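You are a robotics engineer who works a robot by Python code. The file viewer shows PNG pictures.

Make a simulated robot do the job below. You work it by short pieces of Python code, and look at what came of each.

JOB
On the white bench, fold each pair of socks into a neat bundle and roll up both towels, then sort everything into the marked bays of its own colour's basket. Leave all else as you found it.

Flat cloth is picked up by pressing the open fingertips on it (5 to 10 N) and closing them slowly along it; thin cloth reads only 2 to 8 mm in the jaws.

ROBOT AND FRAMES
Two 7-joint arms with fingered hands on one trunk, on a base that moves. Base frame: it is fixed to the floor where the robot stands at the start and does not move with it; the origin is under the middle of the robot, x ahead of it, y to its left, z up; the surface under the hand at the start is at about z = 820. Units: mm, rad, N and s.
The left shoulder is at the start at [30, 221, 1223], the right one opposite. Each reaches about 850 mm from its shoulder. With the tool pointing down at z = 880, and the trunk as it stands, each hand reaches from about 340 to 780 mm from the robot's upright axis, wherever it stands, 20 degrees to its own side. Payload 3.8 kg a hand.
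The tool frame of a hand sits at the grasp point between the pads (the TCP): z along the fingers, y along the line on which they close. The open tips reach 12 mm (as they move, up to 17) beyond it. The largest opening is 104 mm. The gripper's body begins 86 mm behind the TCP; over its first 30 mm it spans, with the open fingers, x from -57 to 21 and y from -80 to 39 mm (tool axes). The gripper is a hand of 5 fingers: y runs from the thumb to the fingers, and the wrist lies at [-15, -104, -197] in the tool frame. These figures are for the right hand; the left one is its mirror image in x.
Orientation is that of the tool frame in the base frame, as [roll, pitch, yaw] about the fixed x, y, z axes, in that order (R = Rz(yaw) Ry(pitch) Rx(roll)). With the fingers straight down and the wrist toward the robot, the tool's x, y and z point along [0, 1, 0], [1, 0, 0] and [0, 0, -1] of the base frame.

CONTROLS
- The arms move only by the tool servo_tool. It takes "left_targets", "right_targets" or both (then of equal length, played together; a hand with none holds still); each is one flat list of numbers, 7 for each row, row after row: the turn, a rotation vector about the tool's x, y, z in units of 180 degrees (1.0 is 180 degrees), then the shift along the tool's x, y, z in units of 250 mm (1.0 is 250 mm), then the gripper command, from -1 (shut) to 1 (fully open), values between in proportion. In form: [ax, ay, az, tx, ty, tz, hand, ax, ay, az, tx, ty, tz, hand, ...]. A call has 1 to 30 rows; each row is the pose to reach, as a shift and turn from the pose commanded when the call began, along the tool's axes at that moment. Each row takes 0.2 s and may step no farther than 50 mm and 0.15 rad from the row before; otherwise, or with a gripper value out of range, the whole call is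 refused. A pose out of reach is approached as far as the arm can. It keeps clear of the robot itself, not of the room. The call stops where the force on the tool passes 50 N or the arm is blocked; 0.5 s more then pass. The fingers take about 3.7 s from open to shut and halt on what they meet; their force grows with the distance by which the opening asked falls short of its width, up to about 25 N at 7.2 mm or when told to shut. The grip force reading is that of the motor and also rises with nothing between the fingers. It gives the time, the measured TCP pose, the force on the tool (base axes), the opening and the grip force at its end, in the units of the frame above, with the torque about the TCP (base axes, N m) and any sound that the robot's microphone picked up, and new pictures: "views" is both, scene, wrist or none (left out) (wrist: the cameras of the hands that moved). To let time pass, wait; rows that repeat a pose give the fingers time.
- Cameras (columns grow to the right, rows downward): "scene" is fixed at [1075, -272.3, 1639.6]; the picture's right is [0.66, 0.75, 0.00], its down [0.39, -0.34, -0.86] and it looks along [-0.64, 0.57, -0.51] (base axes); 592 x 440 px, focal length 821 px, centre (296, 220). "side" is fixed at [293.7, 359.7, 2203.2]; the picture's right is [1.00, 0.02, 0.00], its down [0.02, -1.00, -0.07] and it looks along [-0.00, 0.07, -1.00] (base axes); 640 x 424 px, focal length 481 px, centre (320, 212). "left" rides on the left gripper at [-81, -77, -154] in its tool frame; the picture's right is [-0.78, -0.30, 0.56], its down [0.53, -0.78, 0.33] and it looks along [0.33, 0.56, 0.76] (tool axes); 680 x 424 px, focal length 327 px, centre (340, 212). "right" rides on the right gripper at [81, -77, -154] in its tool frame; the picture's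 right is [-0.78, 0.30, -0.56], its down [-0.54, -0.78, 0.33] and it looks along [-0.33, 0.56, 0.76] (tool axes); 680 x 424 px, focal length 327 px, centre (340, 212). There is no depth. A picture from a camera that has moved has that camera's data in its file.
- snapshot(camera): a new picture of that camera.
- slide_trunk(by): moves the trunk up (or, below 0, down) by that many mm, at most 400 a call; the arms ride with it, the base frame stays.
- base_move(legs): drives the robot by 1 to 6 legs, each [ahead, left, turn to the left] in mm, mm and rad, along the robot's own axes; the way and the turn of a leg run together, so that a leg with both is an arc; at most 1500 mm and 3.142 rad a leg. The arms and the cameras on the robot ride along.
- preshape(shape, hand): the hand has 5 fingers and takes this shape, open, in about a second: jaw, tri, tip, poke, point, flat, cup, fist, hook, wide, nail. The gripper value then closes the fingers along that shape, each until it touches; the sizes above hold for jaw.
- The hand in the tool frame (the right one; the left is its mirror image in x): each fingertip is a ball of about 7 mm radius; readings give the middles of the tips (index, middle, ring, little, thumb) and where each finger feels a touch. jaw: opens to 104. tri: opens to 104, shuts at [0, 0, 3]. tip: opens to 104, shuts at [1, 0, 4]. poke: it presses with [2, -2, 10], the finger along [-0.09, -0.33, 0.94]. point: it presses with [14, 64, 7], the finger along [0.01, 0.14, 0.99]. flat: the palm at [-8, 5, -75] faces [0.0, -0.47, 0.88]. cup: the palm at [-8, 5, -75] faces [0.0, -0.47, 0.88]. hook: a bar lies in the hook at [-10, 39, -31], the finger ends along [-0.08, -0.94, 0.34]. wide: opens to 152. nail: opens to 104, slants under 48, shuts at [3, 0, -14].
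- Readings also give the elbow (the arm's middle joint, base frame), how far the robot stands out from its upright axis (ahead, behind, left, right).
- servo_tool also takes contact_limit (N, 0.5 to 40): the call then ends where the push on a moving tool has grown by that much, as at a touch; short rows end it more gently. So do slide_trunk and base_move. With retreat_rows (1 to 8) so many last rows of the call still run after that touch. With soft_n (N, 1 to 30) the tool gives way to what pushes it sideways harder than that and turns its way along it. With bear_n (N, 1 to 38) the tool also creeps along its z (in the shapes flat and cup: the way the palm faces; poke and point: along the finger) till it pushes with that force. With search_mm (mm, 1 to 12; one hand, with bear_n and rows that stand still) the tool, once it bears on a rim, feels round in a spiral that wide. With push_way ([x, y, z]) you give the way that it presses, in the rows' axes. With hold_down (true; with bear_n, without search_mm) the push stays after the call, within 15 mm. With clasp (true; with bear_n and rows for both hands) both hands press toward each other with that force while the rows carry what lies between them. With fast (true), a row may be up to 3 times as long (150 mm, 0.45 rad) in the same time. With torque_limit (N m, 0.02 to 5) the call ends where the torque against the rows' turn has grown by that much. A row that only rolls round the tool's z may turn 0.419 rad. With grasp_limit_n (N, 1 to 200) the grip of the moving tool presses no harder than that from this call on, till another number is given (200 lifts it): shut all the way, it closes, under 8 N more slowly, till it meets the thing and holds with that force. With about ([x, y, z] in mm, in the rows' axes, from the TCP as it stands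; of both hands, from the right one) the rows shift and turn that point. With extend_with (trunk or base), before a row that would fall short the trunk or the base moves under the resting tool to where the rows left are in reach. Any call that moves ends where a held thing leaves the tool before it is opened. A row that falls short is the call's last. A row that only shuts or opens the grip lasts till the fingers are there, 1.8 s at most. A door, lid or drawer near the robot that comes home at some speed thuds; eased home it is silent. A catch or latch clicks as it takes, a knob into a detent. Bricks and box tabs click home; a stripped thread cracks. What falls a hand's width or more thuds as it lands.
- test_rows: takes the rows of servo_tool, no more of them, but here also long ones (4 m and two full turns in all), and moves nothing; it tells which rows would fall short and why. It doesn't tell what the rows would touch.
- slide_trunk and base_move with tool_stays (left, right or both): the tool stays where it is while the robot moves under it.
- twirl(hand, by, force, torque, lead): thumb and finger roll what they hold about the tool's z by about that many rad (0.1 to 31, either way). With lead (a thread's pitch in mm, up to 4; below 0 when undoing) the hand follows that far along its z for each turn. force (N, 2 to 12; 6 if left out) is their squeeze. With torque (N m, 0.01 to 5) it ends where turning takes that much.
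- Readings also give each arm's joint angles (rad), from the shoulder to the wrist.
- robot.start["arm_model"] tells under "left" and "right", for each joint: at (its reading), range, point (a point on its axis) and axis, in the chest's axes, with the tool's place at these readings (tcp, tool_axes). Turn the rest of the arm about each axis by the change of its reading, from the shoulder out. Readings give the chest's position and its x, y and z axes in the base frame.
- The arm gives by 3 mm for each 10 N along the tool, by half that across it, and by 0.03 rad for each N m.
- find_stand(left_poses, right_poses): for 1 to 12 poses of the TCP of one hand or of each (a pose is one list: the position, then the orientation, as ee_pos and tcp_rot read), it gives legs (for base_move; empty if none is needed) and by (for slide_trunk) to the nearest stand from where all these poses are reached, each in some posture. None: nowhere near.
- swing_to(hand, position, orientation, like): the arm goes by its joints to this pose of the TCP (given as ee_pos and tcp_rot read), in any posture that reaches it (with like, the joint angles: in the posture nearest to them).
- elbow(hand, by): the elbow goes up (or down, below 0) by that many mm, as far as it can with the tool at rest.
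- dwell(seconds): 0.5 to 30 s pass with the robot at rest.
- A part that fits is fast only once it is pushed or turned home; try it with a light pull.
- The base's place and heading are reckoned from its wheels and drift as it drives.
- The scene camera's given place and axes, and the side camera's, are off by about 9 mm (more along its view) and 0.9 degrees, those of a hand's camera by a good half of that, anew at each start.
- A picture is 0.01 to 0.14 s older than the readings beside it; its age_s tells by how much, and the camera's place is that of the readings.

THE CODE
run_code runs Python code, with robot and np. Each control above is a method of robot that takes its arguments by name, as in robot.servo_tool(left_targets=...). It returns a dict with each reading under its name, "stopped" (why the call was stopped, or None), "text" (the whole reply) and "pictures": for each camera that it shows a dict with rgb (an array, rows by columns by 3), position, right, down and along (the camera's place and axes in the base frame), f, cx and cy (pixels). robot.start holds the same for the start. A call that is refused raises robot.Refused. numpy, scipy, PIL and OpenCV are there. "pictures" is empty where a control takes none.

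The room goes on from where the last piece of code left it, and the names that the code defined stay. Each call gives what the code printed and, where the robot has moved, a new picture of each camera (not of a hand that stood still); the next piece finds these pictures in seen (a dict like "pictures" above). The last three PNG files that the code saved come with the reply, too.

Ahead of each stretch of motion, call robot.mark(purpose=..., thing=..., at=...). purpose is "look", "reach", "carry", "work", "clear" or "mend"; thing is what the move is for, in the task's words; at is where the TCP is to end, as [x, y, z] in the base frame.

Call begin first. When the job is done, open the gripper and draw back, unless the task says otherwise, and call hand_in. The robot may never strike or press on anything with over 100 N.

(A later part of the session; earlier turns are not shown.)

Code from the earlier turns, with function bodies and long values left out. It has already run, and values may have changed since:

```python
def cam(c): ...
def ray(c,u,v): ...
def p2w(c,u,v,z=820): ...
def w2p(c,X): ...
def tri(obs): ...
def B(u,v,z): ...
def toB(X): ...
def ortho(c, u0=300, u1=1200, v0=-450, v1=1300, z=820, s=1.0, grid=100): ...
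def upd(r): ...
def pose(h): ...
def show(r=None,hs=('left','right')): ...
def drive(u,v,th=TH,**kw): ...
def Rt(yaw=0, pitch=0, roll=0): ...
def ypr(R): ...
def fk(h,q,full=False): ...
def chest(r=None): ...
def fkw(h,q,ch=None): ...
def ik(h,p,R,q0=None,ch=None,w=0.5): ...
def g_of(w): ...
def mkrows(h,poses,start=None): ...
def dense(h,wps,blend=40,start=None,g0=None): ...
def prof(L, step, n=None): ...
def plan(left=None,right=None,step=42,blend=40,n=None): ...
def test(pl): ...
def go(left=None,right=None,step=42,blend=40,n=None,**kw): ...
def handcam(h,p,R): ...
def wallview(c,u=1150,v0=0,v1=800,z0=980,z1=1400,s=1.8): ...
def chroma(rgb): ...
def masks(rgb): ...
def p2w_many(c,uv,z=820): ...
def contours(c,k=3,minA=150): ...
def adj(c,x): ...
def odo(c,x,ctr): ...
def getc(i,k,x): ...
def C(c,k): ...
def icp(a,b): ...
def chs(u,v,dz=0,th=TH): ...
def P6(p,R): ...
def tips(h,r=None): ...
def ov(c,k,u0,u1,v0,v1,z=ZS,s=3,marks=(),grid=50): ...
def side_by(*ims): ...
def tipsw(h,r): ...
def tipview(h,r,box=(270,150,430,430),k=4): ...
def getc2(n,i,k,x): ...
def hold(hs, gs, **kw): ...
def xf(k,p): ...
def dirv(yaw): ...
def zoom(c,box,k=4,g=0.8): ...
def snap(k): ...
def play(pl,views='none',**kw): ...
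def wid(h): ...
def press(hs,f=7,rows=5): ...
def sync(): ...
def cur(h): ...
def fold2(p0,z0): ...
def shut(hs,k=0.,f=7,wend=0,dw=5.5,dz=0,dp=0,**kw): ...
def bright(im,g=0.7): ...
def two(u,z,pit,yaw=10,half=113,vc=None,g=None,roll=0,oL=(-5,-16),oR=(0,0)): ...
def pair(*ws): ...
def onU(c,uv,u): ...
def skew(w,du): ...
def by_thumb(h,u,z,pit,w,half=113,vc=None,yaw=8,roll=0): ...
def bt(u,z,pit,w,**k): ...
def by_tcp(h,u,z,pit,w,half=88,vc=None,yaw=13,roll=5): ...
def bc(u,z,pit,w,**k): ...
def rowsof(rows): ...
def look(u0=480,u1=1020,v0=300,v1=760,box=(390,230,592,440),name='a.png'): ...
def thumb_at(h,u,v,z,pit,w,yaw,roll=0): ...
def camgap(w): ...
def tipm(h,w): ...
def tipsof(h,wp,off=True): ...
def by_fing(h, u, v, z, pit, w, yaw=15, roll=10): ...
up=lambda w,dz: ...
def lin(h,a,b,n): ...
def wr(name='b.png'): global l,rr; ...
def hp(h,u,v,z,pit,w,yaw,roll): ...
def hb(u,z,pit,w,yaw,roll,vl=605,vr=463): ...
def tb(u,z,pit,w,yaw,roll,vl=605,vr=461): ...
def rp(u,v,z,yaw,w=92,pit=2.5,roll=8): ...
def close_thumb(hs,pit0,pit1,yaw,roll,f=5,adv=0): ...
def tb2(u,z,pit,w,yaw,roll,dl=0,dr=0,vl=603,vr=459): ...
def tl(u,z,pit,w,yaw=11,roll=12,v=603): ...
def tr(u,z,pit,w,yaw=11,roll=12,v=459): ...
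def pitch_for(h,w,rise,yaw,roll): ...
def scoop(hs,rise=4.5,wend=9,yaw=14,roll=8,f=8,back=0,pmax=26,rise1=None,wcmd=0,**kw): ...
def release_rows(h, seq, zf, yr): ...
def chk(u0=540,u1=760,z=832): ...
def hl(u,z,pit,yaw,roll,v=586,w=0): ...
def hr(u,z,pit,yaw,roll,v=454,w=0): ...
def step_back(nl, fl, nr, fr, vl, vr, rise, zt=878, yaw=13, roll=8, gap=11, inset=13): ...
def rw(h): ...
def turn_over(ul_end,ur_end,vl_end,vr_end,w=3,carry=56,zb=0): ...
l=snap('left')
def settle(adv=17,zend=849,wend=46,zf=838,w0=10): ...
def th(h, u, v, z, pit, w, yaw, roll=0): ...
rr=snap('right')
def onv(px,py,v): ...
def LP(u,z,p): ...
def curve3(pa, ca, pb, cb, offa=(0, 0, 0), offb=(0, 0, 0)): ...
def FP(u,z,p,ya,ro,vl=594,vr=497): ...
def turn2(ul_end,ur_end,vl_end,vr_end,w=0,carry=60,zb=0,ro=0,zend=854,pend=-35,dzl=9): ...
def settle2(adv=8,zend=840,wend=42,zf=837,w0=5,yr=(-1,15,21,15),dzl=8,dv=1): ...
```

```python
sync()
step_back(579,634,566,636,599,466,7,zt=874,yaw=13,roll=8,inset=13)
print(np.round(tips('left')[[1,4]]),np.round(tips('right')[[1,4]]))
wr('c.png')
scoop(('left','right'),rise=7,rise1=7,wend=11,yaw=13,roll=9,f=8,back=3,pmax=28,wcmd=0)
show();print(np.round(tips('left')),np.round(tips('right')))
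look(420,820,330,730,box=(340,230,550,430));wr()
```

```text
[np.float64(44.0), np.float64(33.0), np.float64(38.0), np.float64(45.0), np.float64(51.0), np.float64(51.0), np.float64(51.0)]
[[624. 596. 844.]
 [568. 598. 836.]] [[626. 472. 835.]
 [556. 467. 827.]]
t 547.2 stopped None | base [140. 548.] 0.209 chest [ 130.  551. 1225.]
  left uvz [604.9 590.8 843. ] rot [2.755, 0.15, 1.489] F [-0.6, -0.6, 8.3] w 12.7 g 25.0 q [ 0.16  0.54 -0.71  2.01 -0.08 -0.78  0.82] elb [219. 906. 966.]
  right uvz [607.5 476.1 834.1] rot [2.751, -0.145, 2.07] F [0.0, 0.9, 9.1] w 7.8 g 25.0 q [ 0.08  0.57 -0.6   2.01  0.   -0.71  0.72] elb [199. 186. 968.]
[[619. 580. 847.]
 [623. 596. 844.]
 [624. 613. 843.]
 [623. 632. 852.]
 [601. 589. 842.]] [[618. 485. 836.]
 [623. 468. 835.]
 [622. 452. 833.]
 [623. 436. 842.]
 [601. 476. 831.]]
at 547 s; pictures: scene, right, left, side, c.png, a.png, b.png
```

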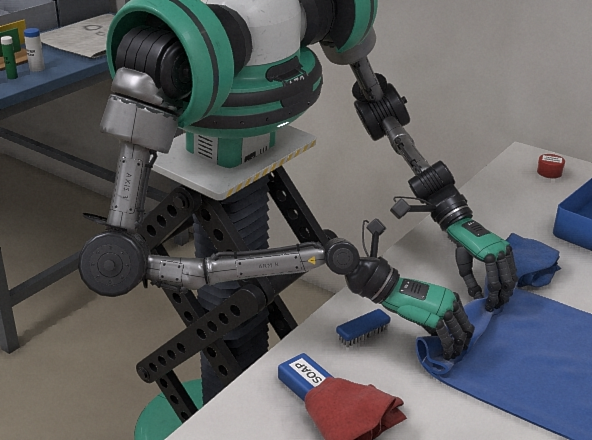

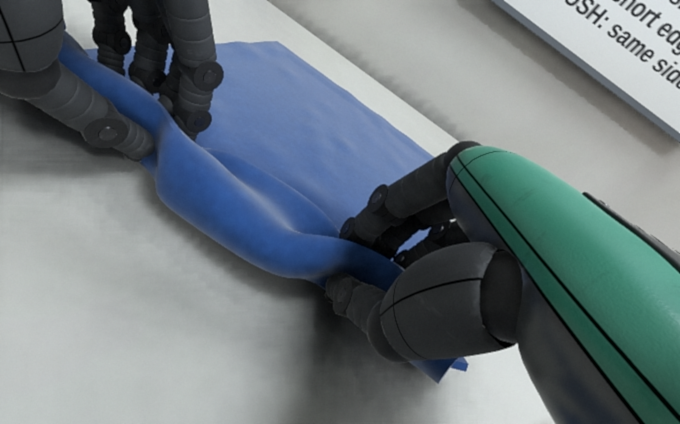

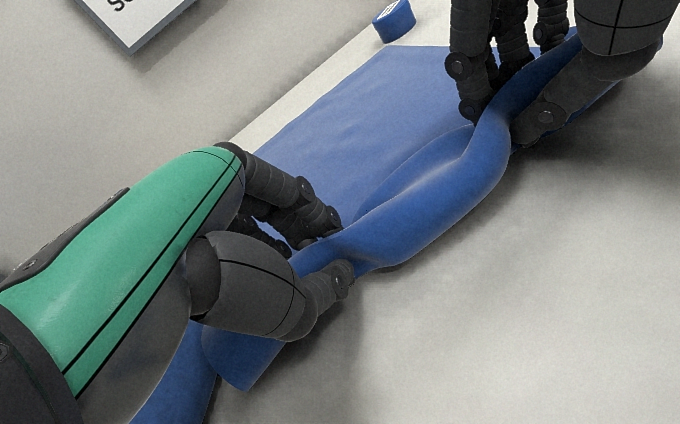

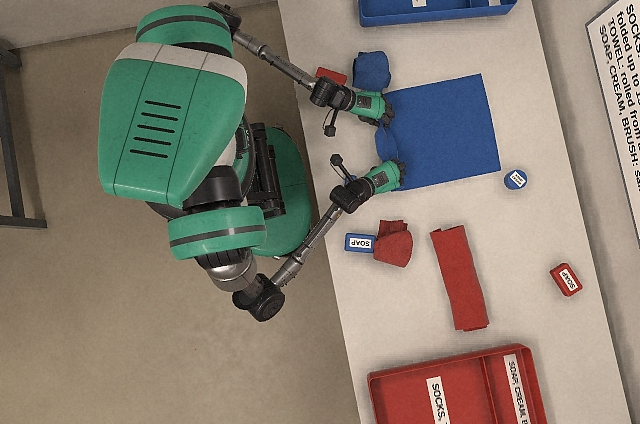

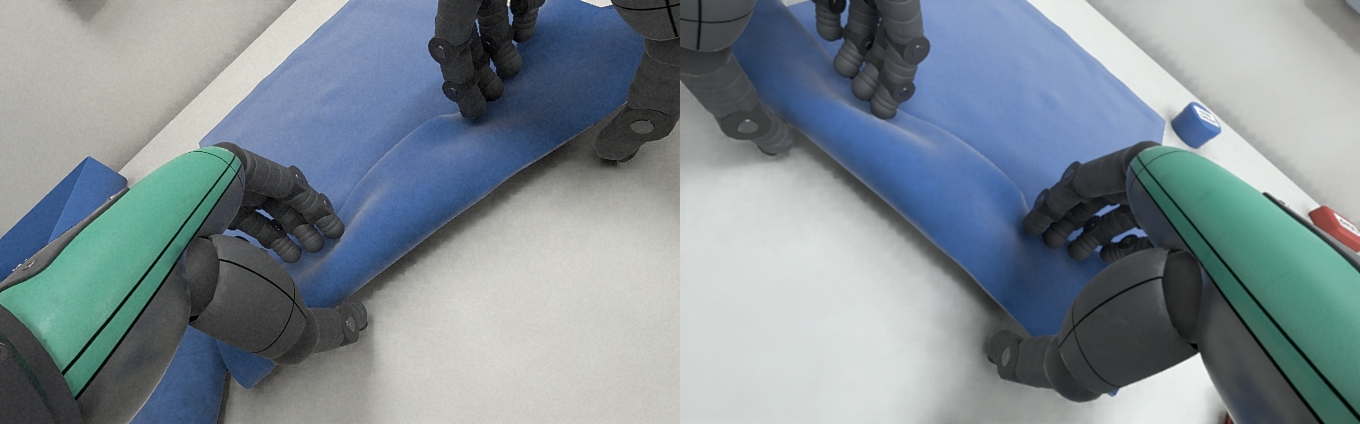

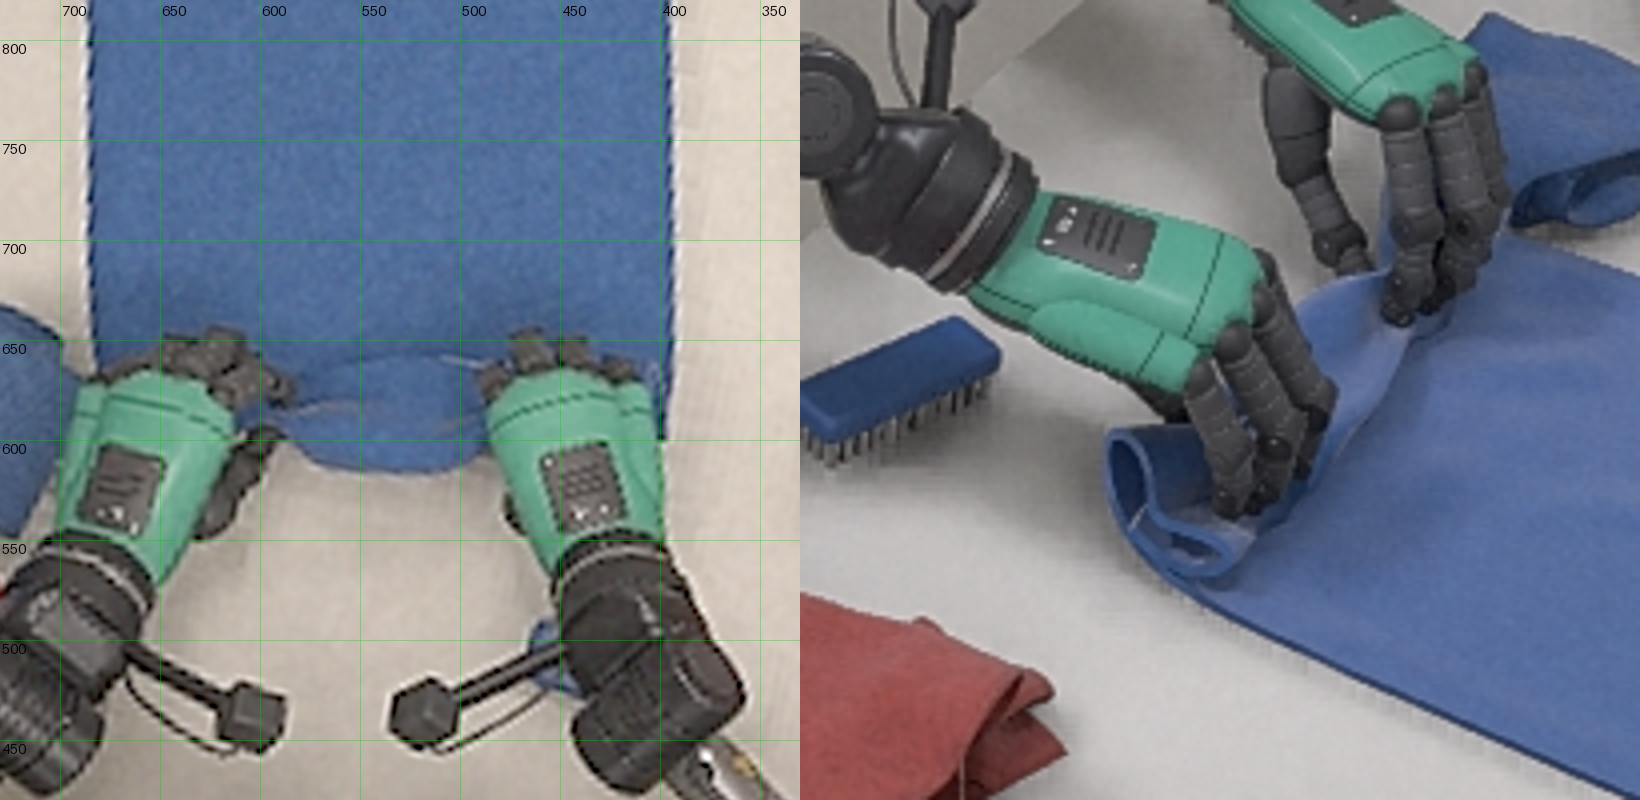

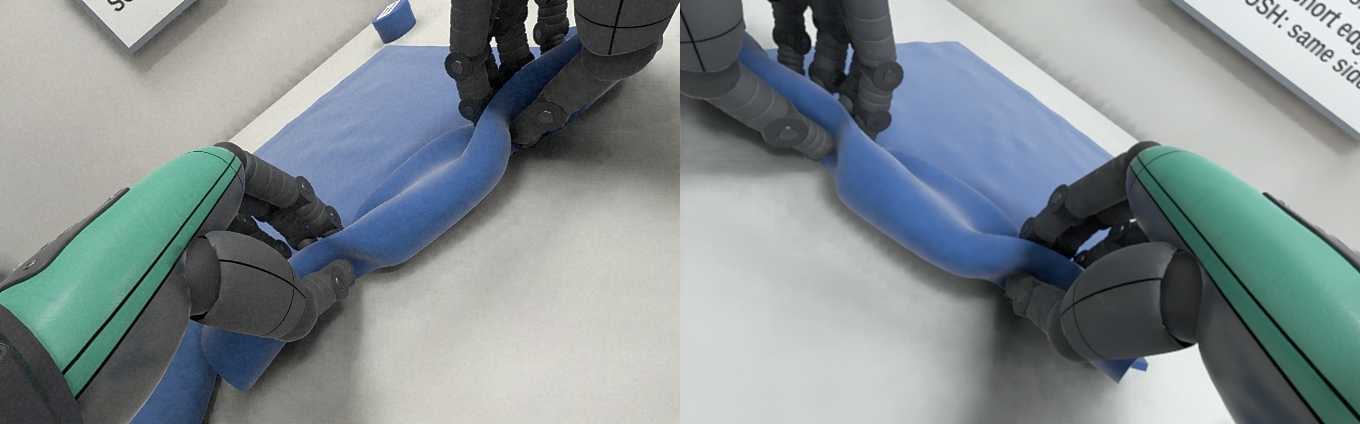

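```python
turn2(666,665,594,474,w=2,carry=60,ro=1,zend=857)
show();look(480,880,330,730,box=(370,230,580,430),name='c.png')
settle2(adv=8,zend=843,wend=42,w0=9,yr=(-1,12,18,14))
show();print(np.round(tips('left')[[1,4]]),np.round(tips('right')[[1,4]]))
look(480,880,330,730,box=(370,230,580,430));l=snap('left');rr=snap('right')
side_by(bright(ov(rr,'right',570,790,380,720,z=833,s=2.2)),bright(ov(l,'left',570,790,380,720,z=841,s=2.2))).save('b.png')
```

```text
[np.float64(75.0), np.float64(78.0), np.float64(71.0), np.float64(65.0), np.float64(60.0), np.float64(58.0), np.float64(57.0), np.float64(57.0), np.float64(57.0), np.float64(59.0), np.float64(62.0), np.float64(64.0)]
TEST 12 rows: every row is in reach
left fingertips at the last pose, as now bent (base frame): [[543.0, 716.0, 849.0], [535.0, 731.0, 845.0], [527.0, 747.0, 845.0], [526.0, 765.0, 852.0], [527.0, 717.0, 863.0]]
right fingertips at the last pose, as now bent (base frame): [[560.0, 610.0, 841.0], [560.0, 592.0, 838.0], [558.0, 576.0, 838.0], [565.0, 559.0, 844.0], [547.0, 602.0, 853.0]]
t 550.4 stopped None | base [140. 548.] 0.209 chest [ 132.  551. 1225.]
  left uvz [666.4 593.3 859.9] rot [-2.497, 0.251, 2.005] F [0.0, -3.6, -0.1] w 5.3 g 24.6 q [ 0.83  0.18 -0.6   1.2   0.72 -1.61  0.73] elb [ 389.  808. 1029.]
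  right uvz [665.5 473.7 850.5] rot [-2.489, -0.254, 1.557] F [-0.8, 4.3, 0.4] w 3.2 g 24.8 q [ 0.81  0.25 -0.59  1.21  0.77 -1.6   0.68] elb [ 382.  273. 1027.]
[np.float64(60.0), np.float64(57.0), np.float64(56.0), np.float64(55.0), np.float64(55.0), np.float64(56.0), np.float64(57.0), np.float64(59.0)]
t 552.6 stopped None | base [140. 548.] 0.209 chest [ 131.  550. 1226.]
  left uvz [696.8 587.2 848. ] rot [-3.102, 0.241, 1.578] F [-0.9, -0.6, 4.6] w 45.1 g 0.0 q [ 0.65  0.34 -0.71  1.52  0.55 -1.12  0.53] elb [ 345.  852. 1001.]
  right uvz [695.4 476.6 839.4] rot [-3.097, -0.246, 1.979] F [-0.4, 1.0, 2.3] w 43.2 g 0.1 q [ 0.6   0.4  -0.64  1.53  0.6  -1.11  0.46] elb [330. 232. 997.]
[[726. 591. 840.]
 [664. 593. 847.]] [[724. 473. 832.]
 [664. 470. 838.]]
at 553 s; pictures: scene, right, left, side, c.png, a.png, b.png
```

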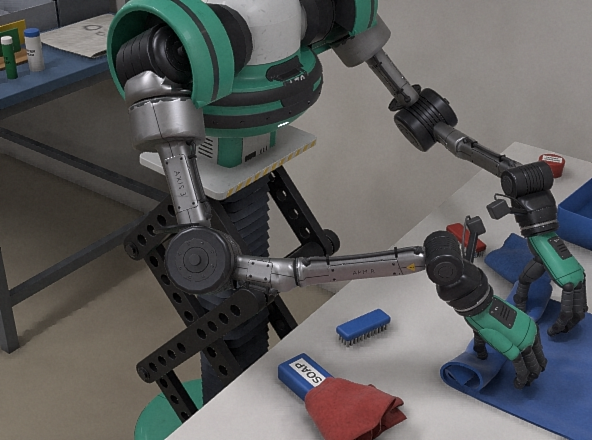

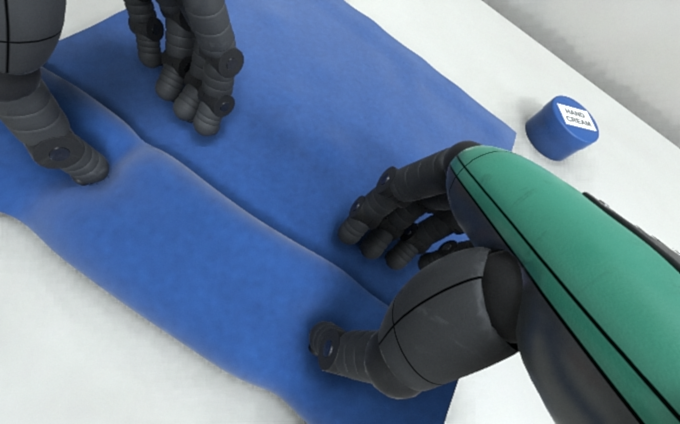

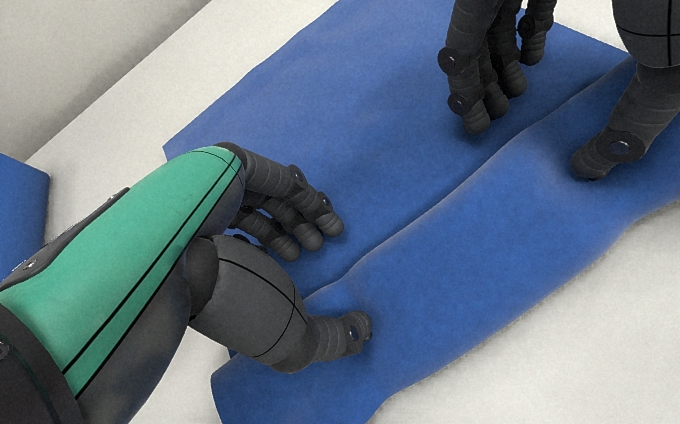

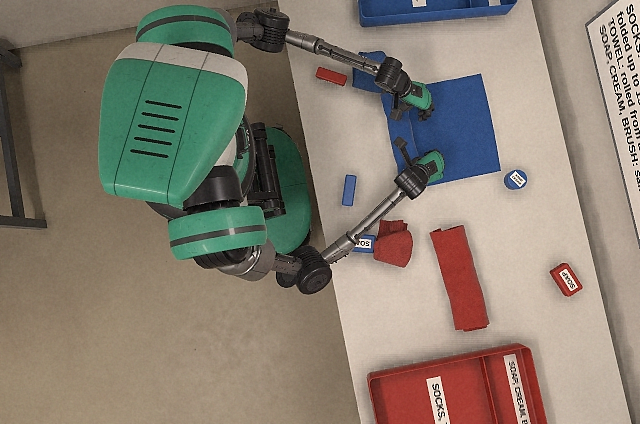

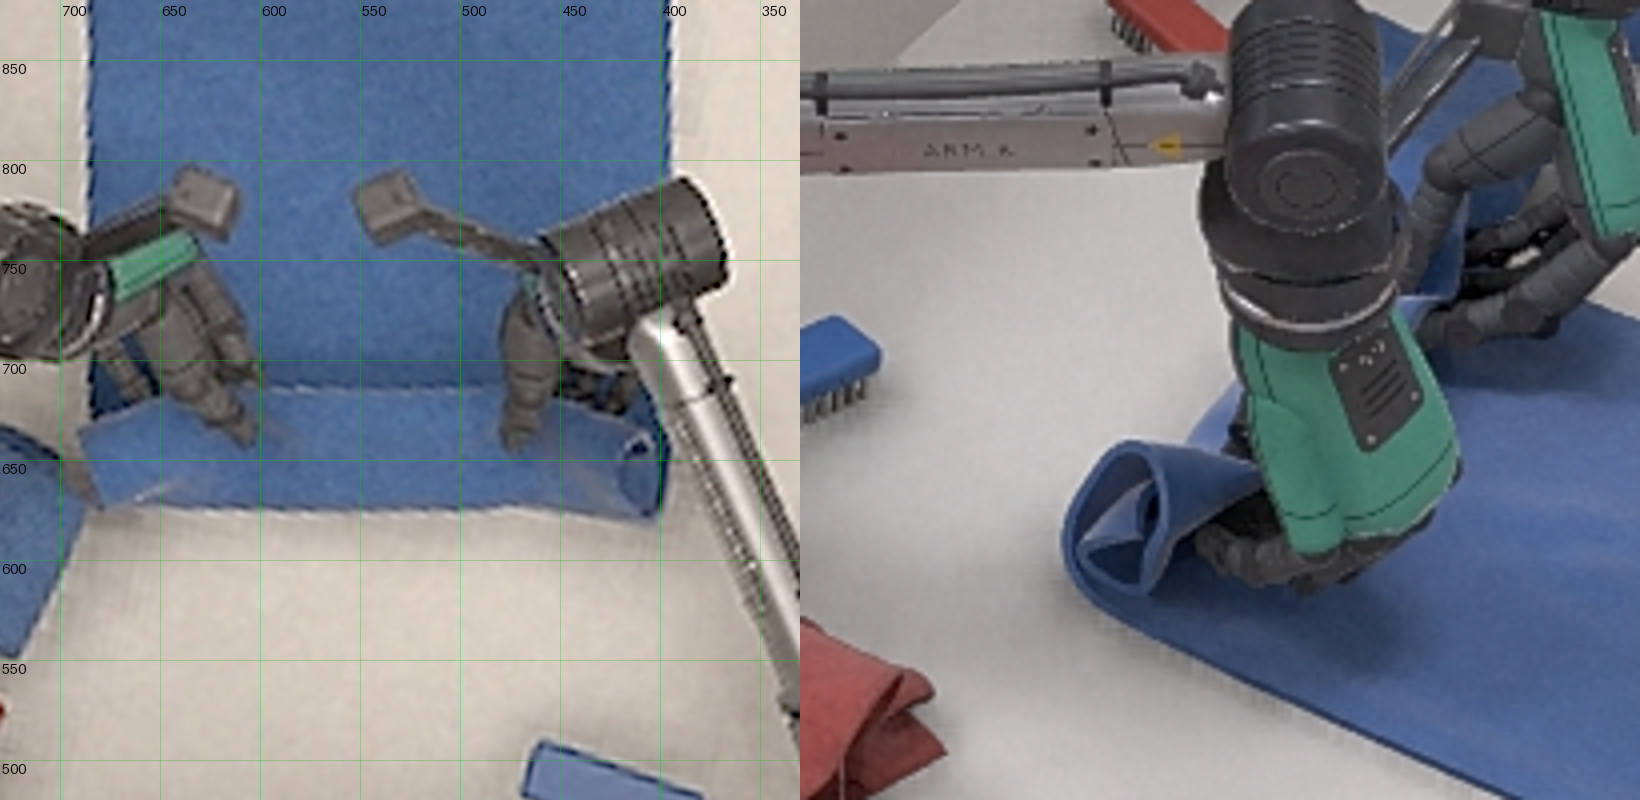

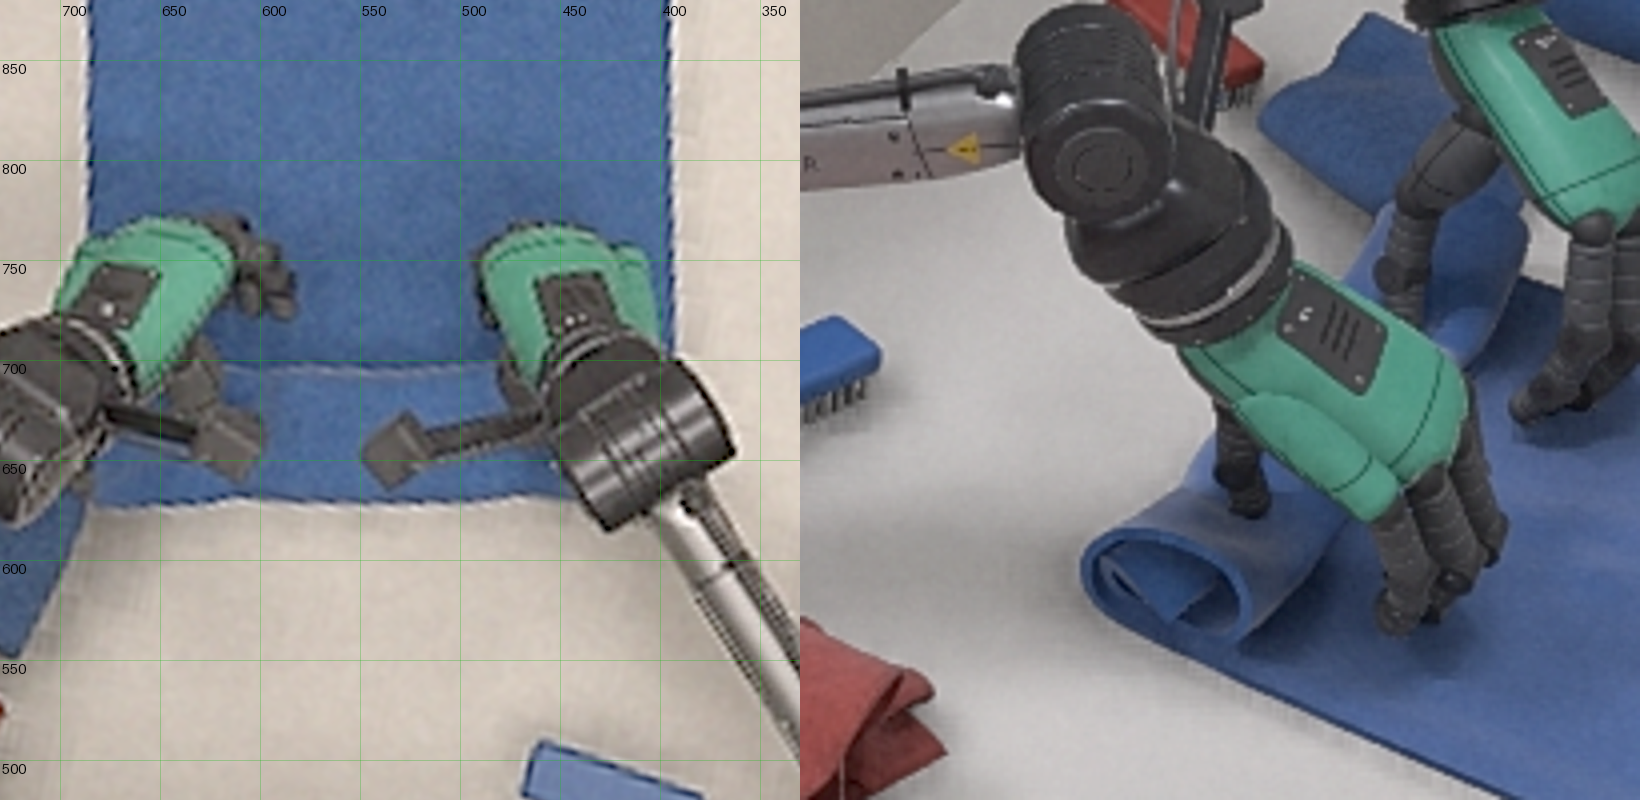

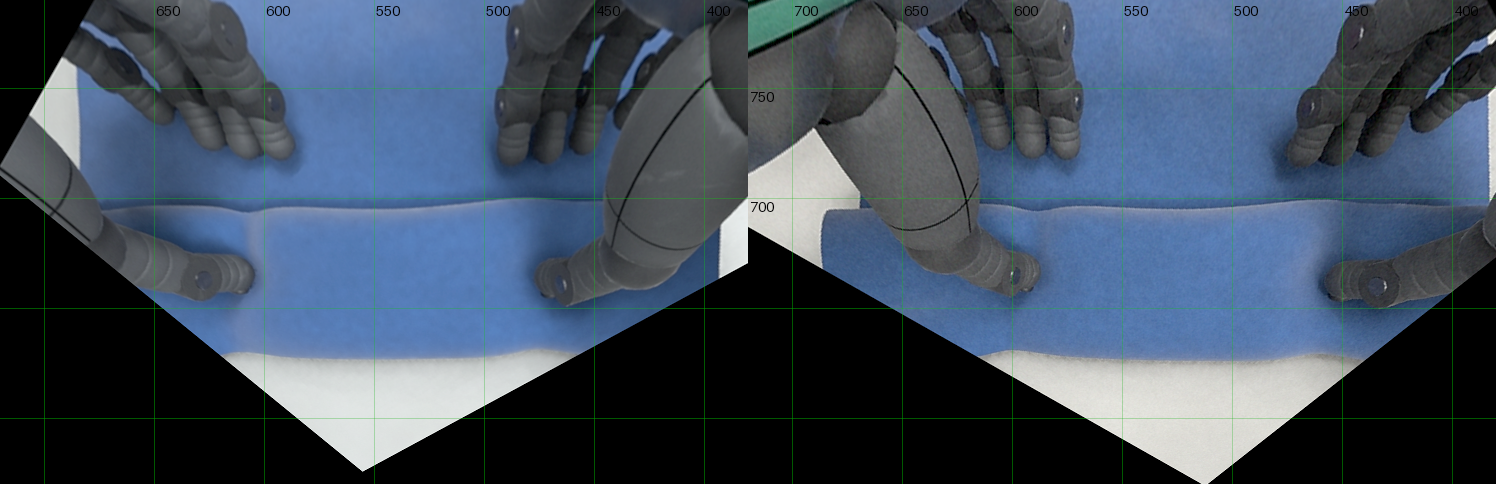

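```python
sync()
step_back(629,692,629,694,598,467,8.5,zt=882,yaw=13,roll=9,inset=13)
print(np.round(tips('left')[[1,4]]),np.round(tips('right')[[1,4]]))
wr('c.png')
scoop(('left','right'),rise=8.5,rise1=9,wend=14,yaw=13,roll=9,f=8,back=3,pmax=28,wcmd=2)
show();print(np.round(tips('left')),np.round(tips('right')))
look(480,880,330,730,box=(370,230,580,430));wr()
```

```text
[np.float64(55.0), np.float64(50.0), np.float64(50.0), np.float64(53.0), np.float64(56.0), np.float64(56.0), np.float64(56.0)]
[[682. 594. 847.]
 [620. 597. 838.]] [[684. 472. 836.]
 [619. 467. 827.]]
t 559.5 stopped None | base [140. 548.] 0.209 chest [ 130.  551. 1225.]
  left uvz [661.8 590.4 846.5] rot [2.72, 0.144, 1.487] F [0.6, -1.2, 9.3] w 15.2 g 25.0 q [ 0.3   0.48 -0.7   1.84 -0.01 -0.72  0.76] elb [255. 889. 967.]
  right uvz [663.  476.5 833.5] rot [2.722, -0.142, 2.076] F [-1.6, 1.4, 8.6] w 13.1 g 25.5 q [ 0.24  0.51 -0.62  1.83  0.08 -0.64  0.66] elb [238. 202. 967.]
[[677. 582. 851.]
 [680. 596. 848.]
 [680. 613. 847.]
 [682. 632. 857.]
 [661. 587. 848.]] [[675. 487. 837.]
 [681. 470. 835.]
 [681. 452. 833.]
 [680. 436. 843.]
 [657. 478. 832.]]
at 560 s; pictures: scene, right, left, side, c.png, a.png, b.png
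```

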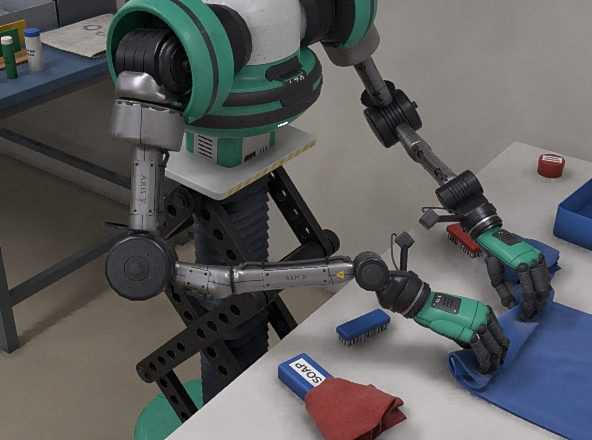

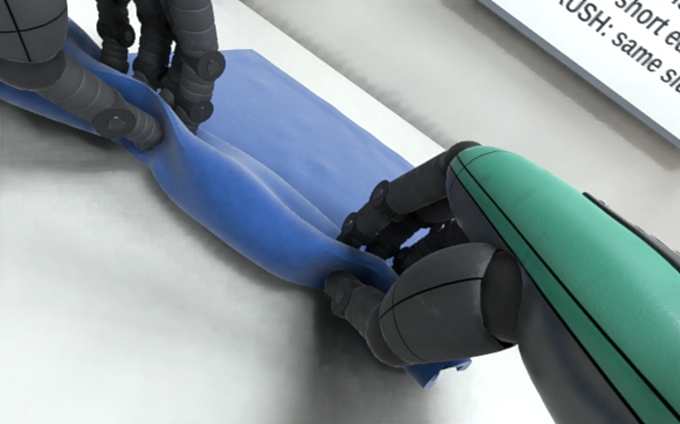

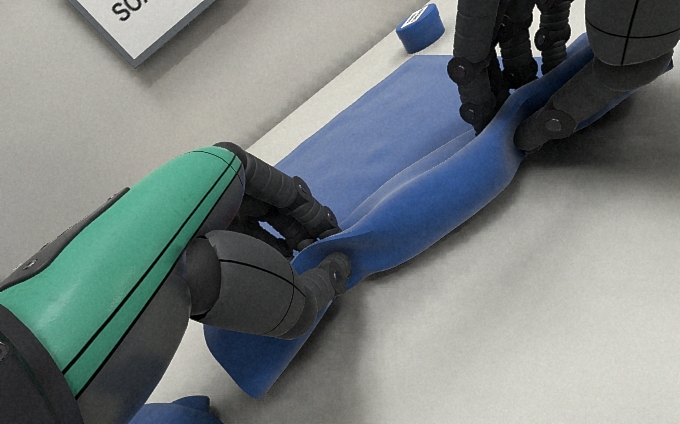

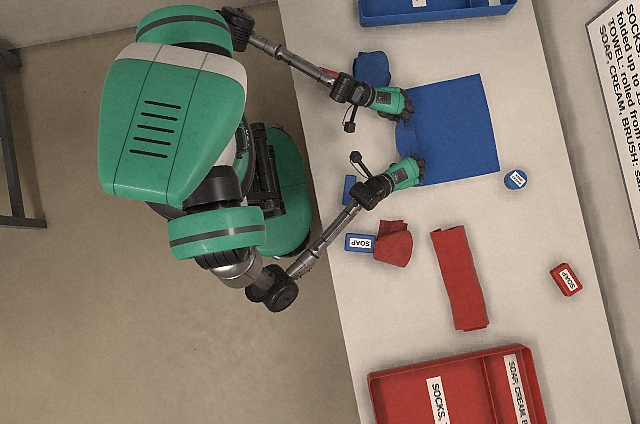

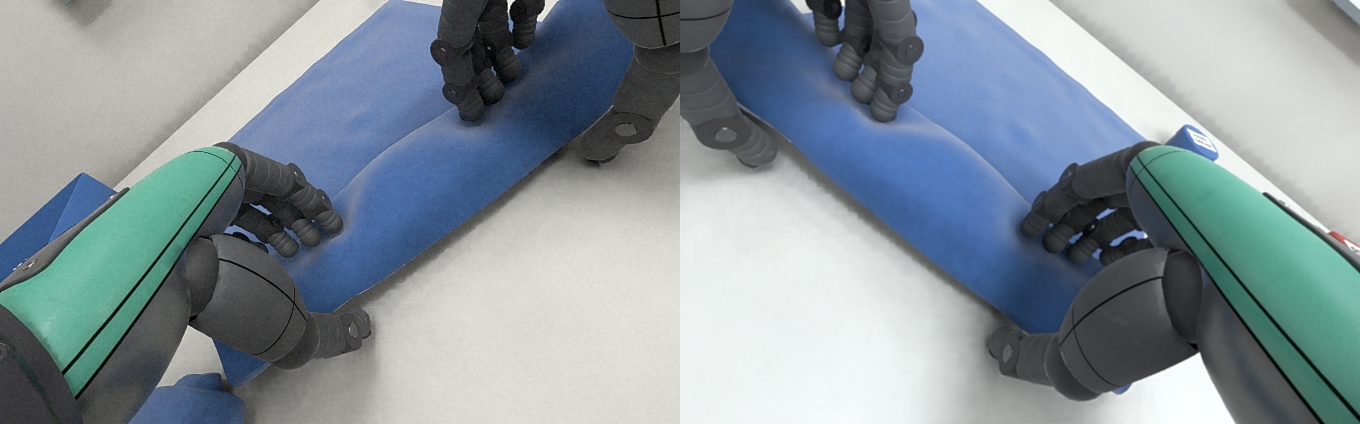

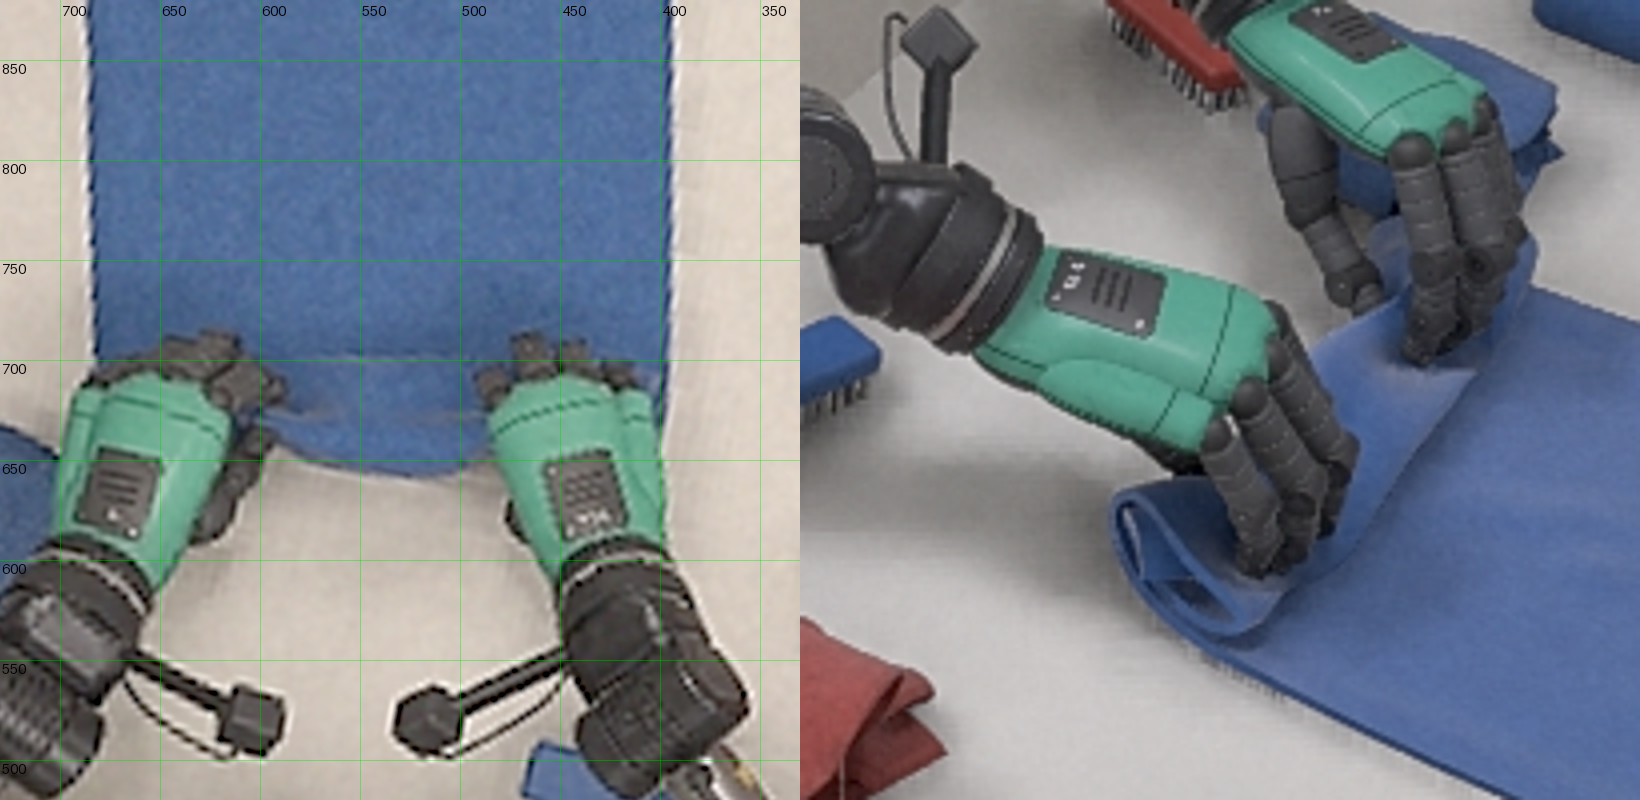

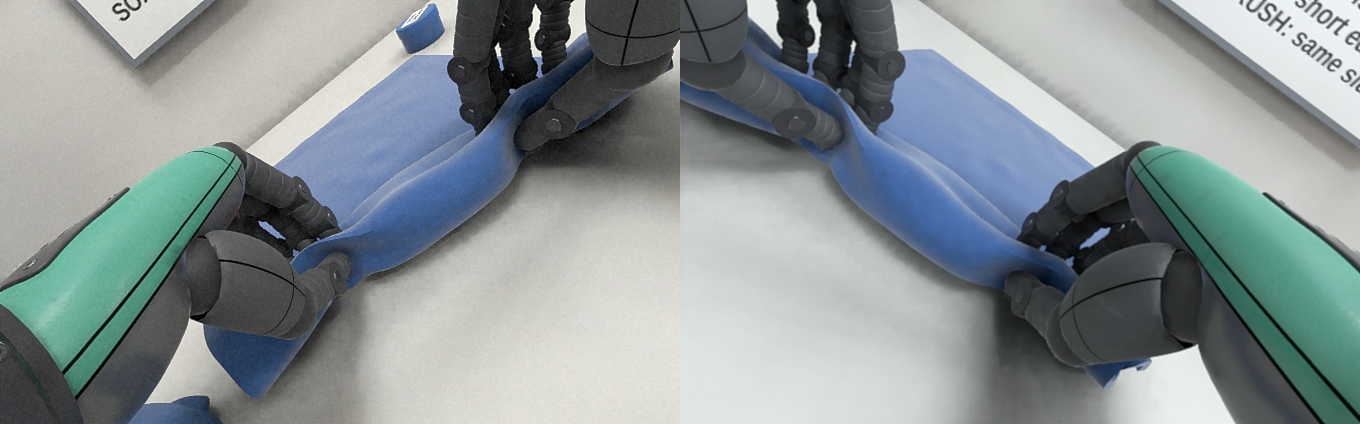

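```python
r_=turn2(720,720,592,475,w=3,carry=60,ro=1,zend=861,zb=2)
show();look(540,940,330,730,box=(382,230,592,430),name='c.png')
if r_ is not None:
    settle2(adv=14,zend=851,wend=46,w0=11,zf=841,yr=(-1,12,18,14))
    show();print(np.round(tips('left')[[1,4]]),np.round(tips('right')[[1,4]]))
look(540,940,330,730,box=(382,230,592,430));l=snap('left');rr=snap('right')
side_by(bright(ov(rr,'right',620,840,380,720,z=834,s=2.2)),bright(ov(l,'left',620,840,380,720,z=842,s=2.2))).save('b.png')
```

```text
[np.float64(76.0), np.float64(78.0), np.float64(71.0), np.float64(64.0), np.float64(58.0), np.float64(55.0), np.float64(54.0), np.float64(54.0), np.float64(54.0), np.float64(56.0), np.float64(59.0), np.float64(61.0)]
TEST 12 rows: every row is in reach
left fingertips at the last pose, as now bent (base frame): [[595.0, 728.0, 854.0], [587.0, 742.0, 852.0], [580.0, 757.0, 852.0], [579.0, 776.0, 857.0], [584.0, 729.0, 868.0]]
right fingertips at the last pose, as now bent (base frame): [[617.0, 623.0, 846.0], [617.0, 604.0, 842.0], [615.0, 588.0, 842.0], [622.0, 571.0, 849.0], [603.0, 616.0, 860.0]]
t 562.5 stopped None | base [140. 548.] 0.209 chest [ 132.  550. 1225.]
  left uvz [721.1 592.6 865.6] rot [-2.496, 0.253, 2.011] F [0.3, -2.0, 0.5] w 7.6 g 19.8 q [ 1.04  0.07 -0.62  0.79  0.75 -1.49  0.6 ] elb [ 427.  775. 1078.]
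  right uvz [721.3 473.6 856.5] rot [-2.498, -0.254, 1.553] F [-0.9, 2.6, 0.5] w 4.1 g 7.2 q [ 1.02  0.13 -0.62  0.81  0.78 -1.49  0.55] elb [ 423.  306. 1074.]
[np.float64(54.0), np.float64(50.0), np.float64(48.0), np.float64(47.0), np.float64(46.0), np.float64(46.0), np.float64(47.0), np.float64(47.0)]
t 564.8 stopped None | base [140. 548.] 0.209 chest [ 132.  550. 1225.]
  left uvz [765.5 586.6 852.2] rot [-3.032, 0.238, 1.602] F [0.1, -0.4, 1.4] w 47.8 g 0.2 q [ 0.89  0.2  -0.72  1.09  0.66 -1.09  0.39] elb [ 400.  808. 1042.]
  right uvz [757.2 479.8 844.3] rot [-3.034, -0.241, 1.955] F [-0.4, 0.6, 0.5] w 46.0 g 0.1 q [ 0.83  0.27 -0.69  1.16  0.69 -1.09  0.35] elb [ 386.  269. 1032.]
[[796. 590. 842.]
 [732. 593. 852.]] [[787. 476. 834.]
 [726. 474. 844.]]
at 565 s; pictures: scene, right, left, side, c.png, a.png, b.png
```

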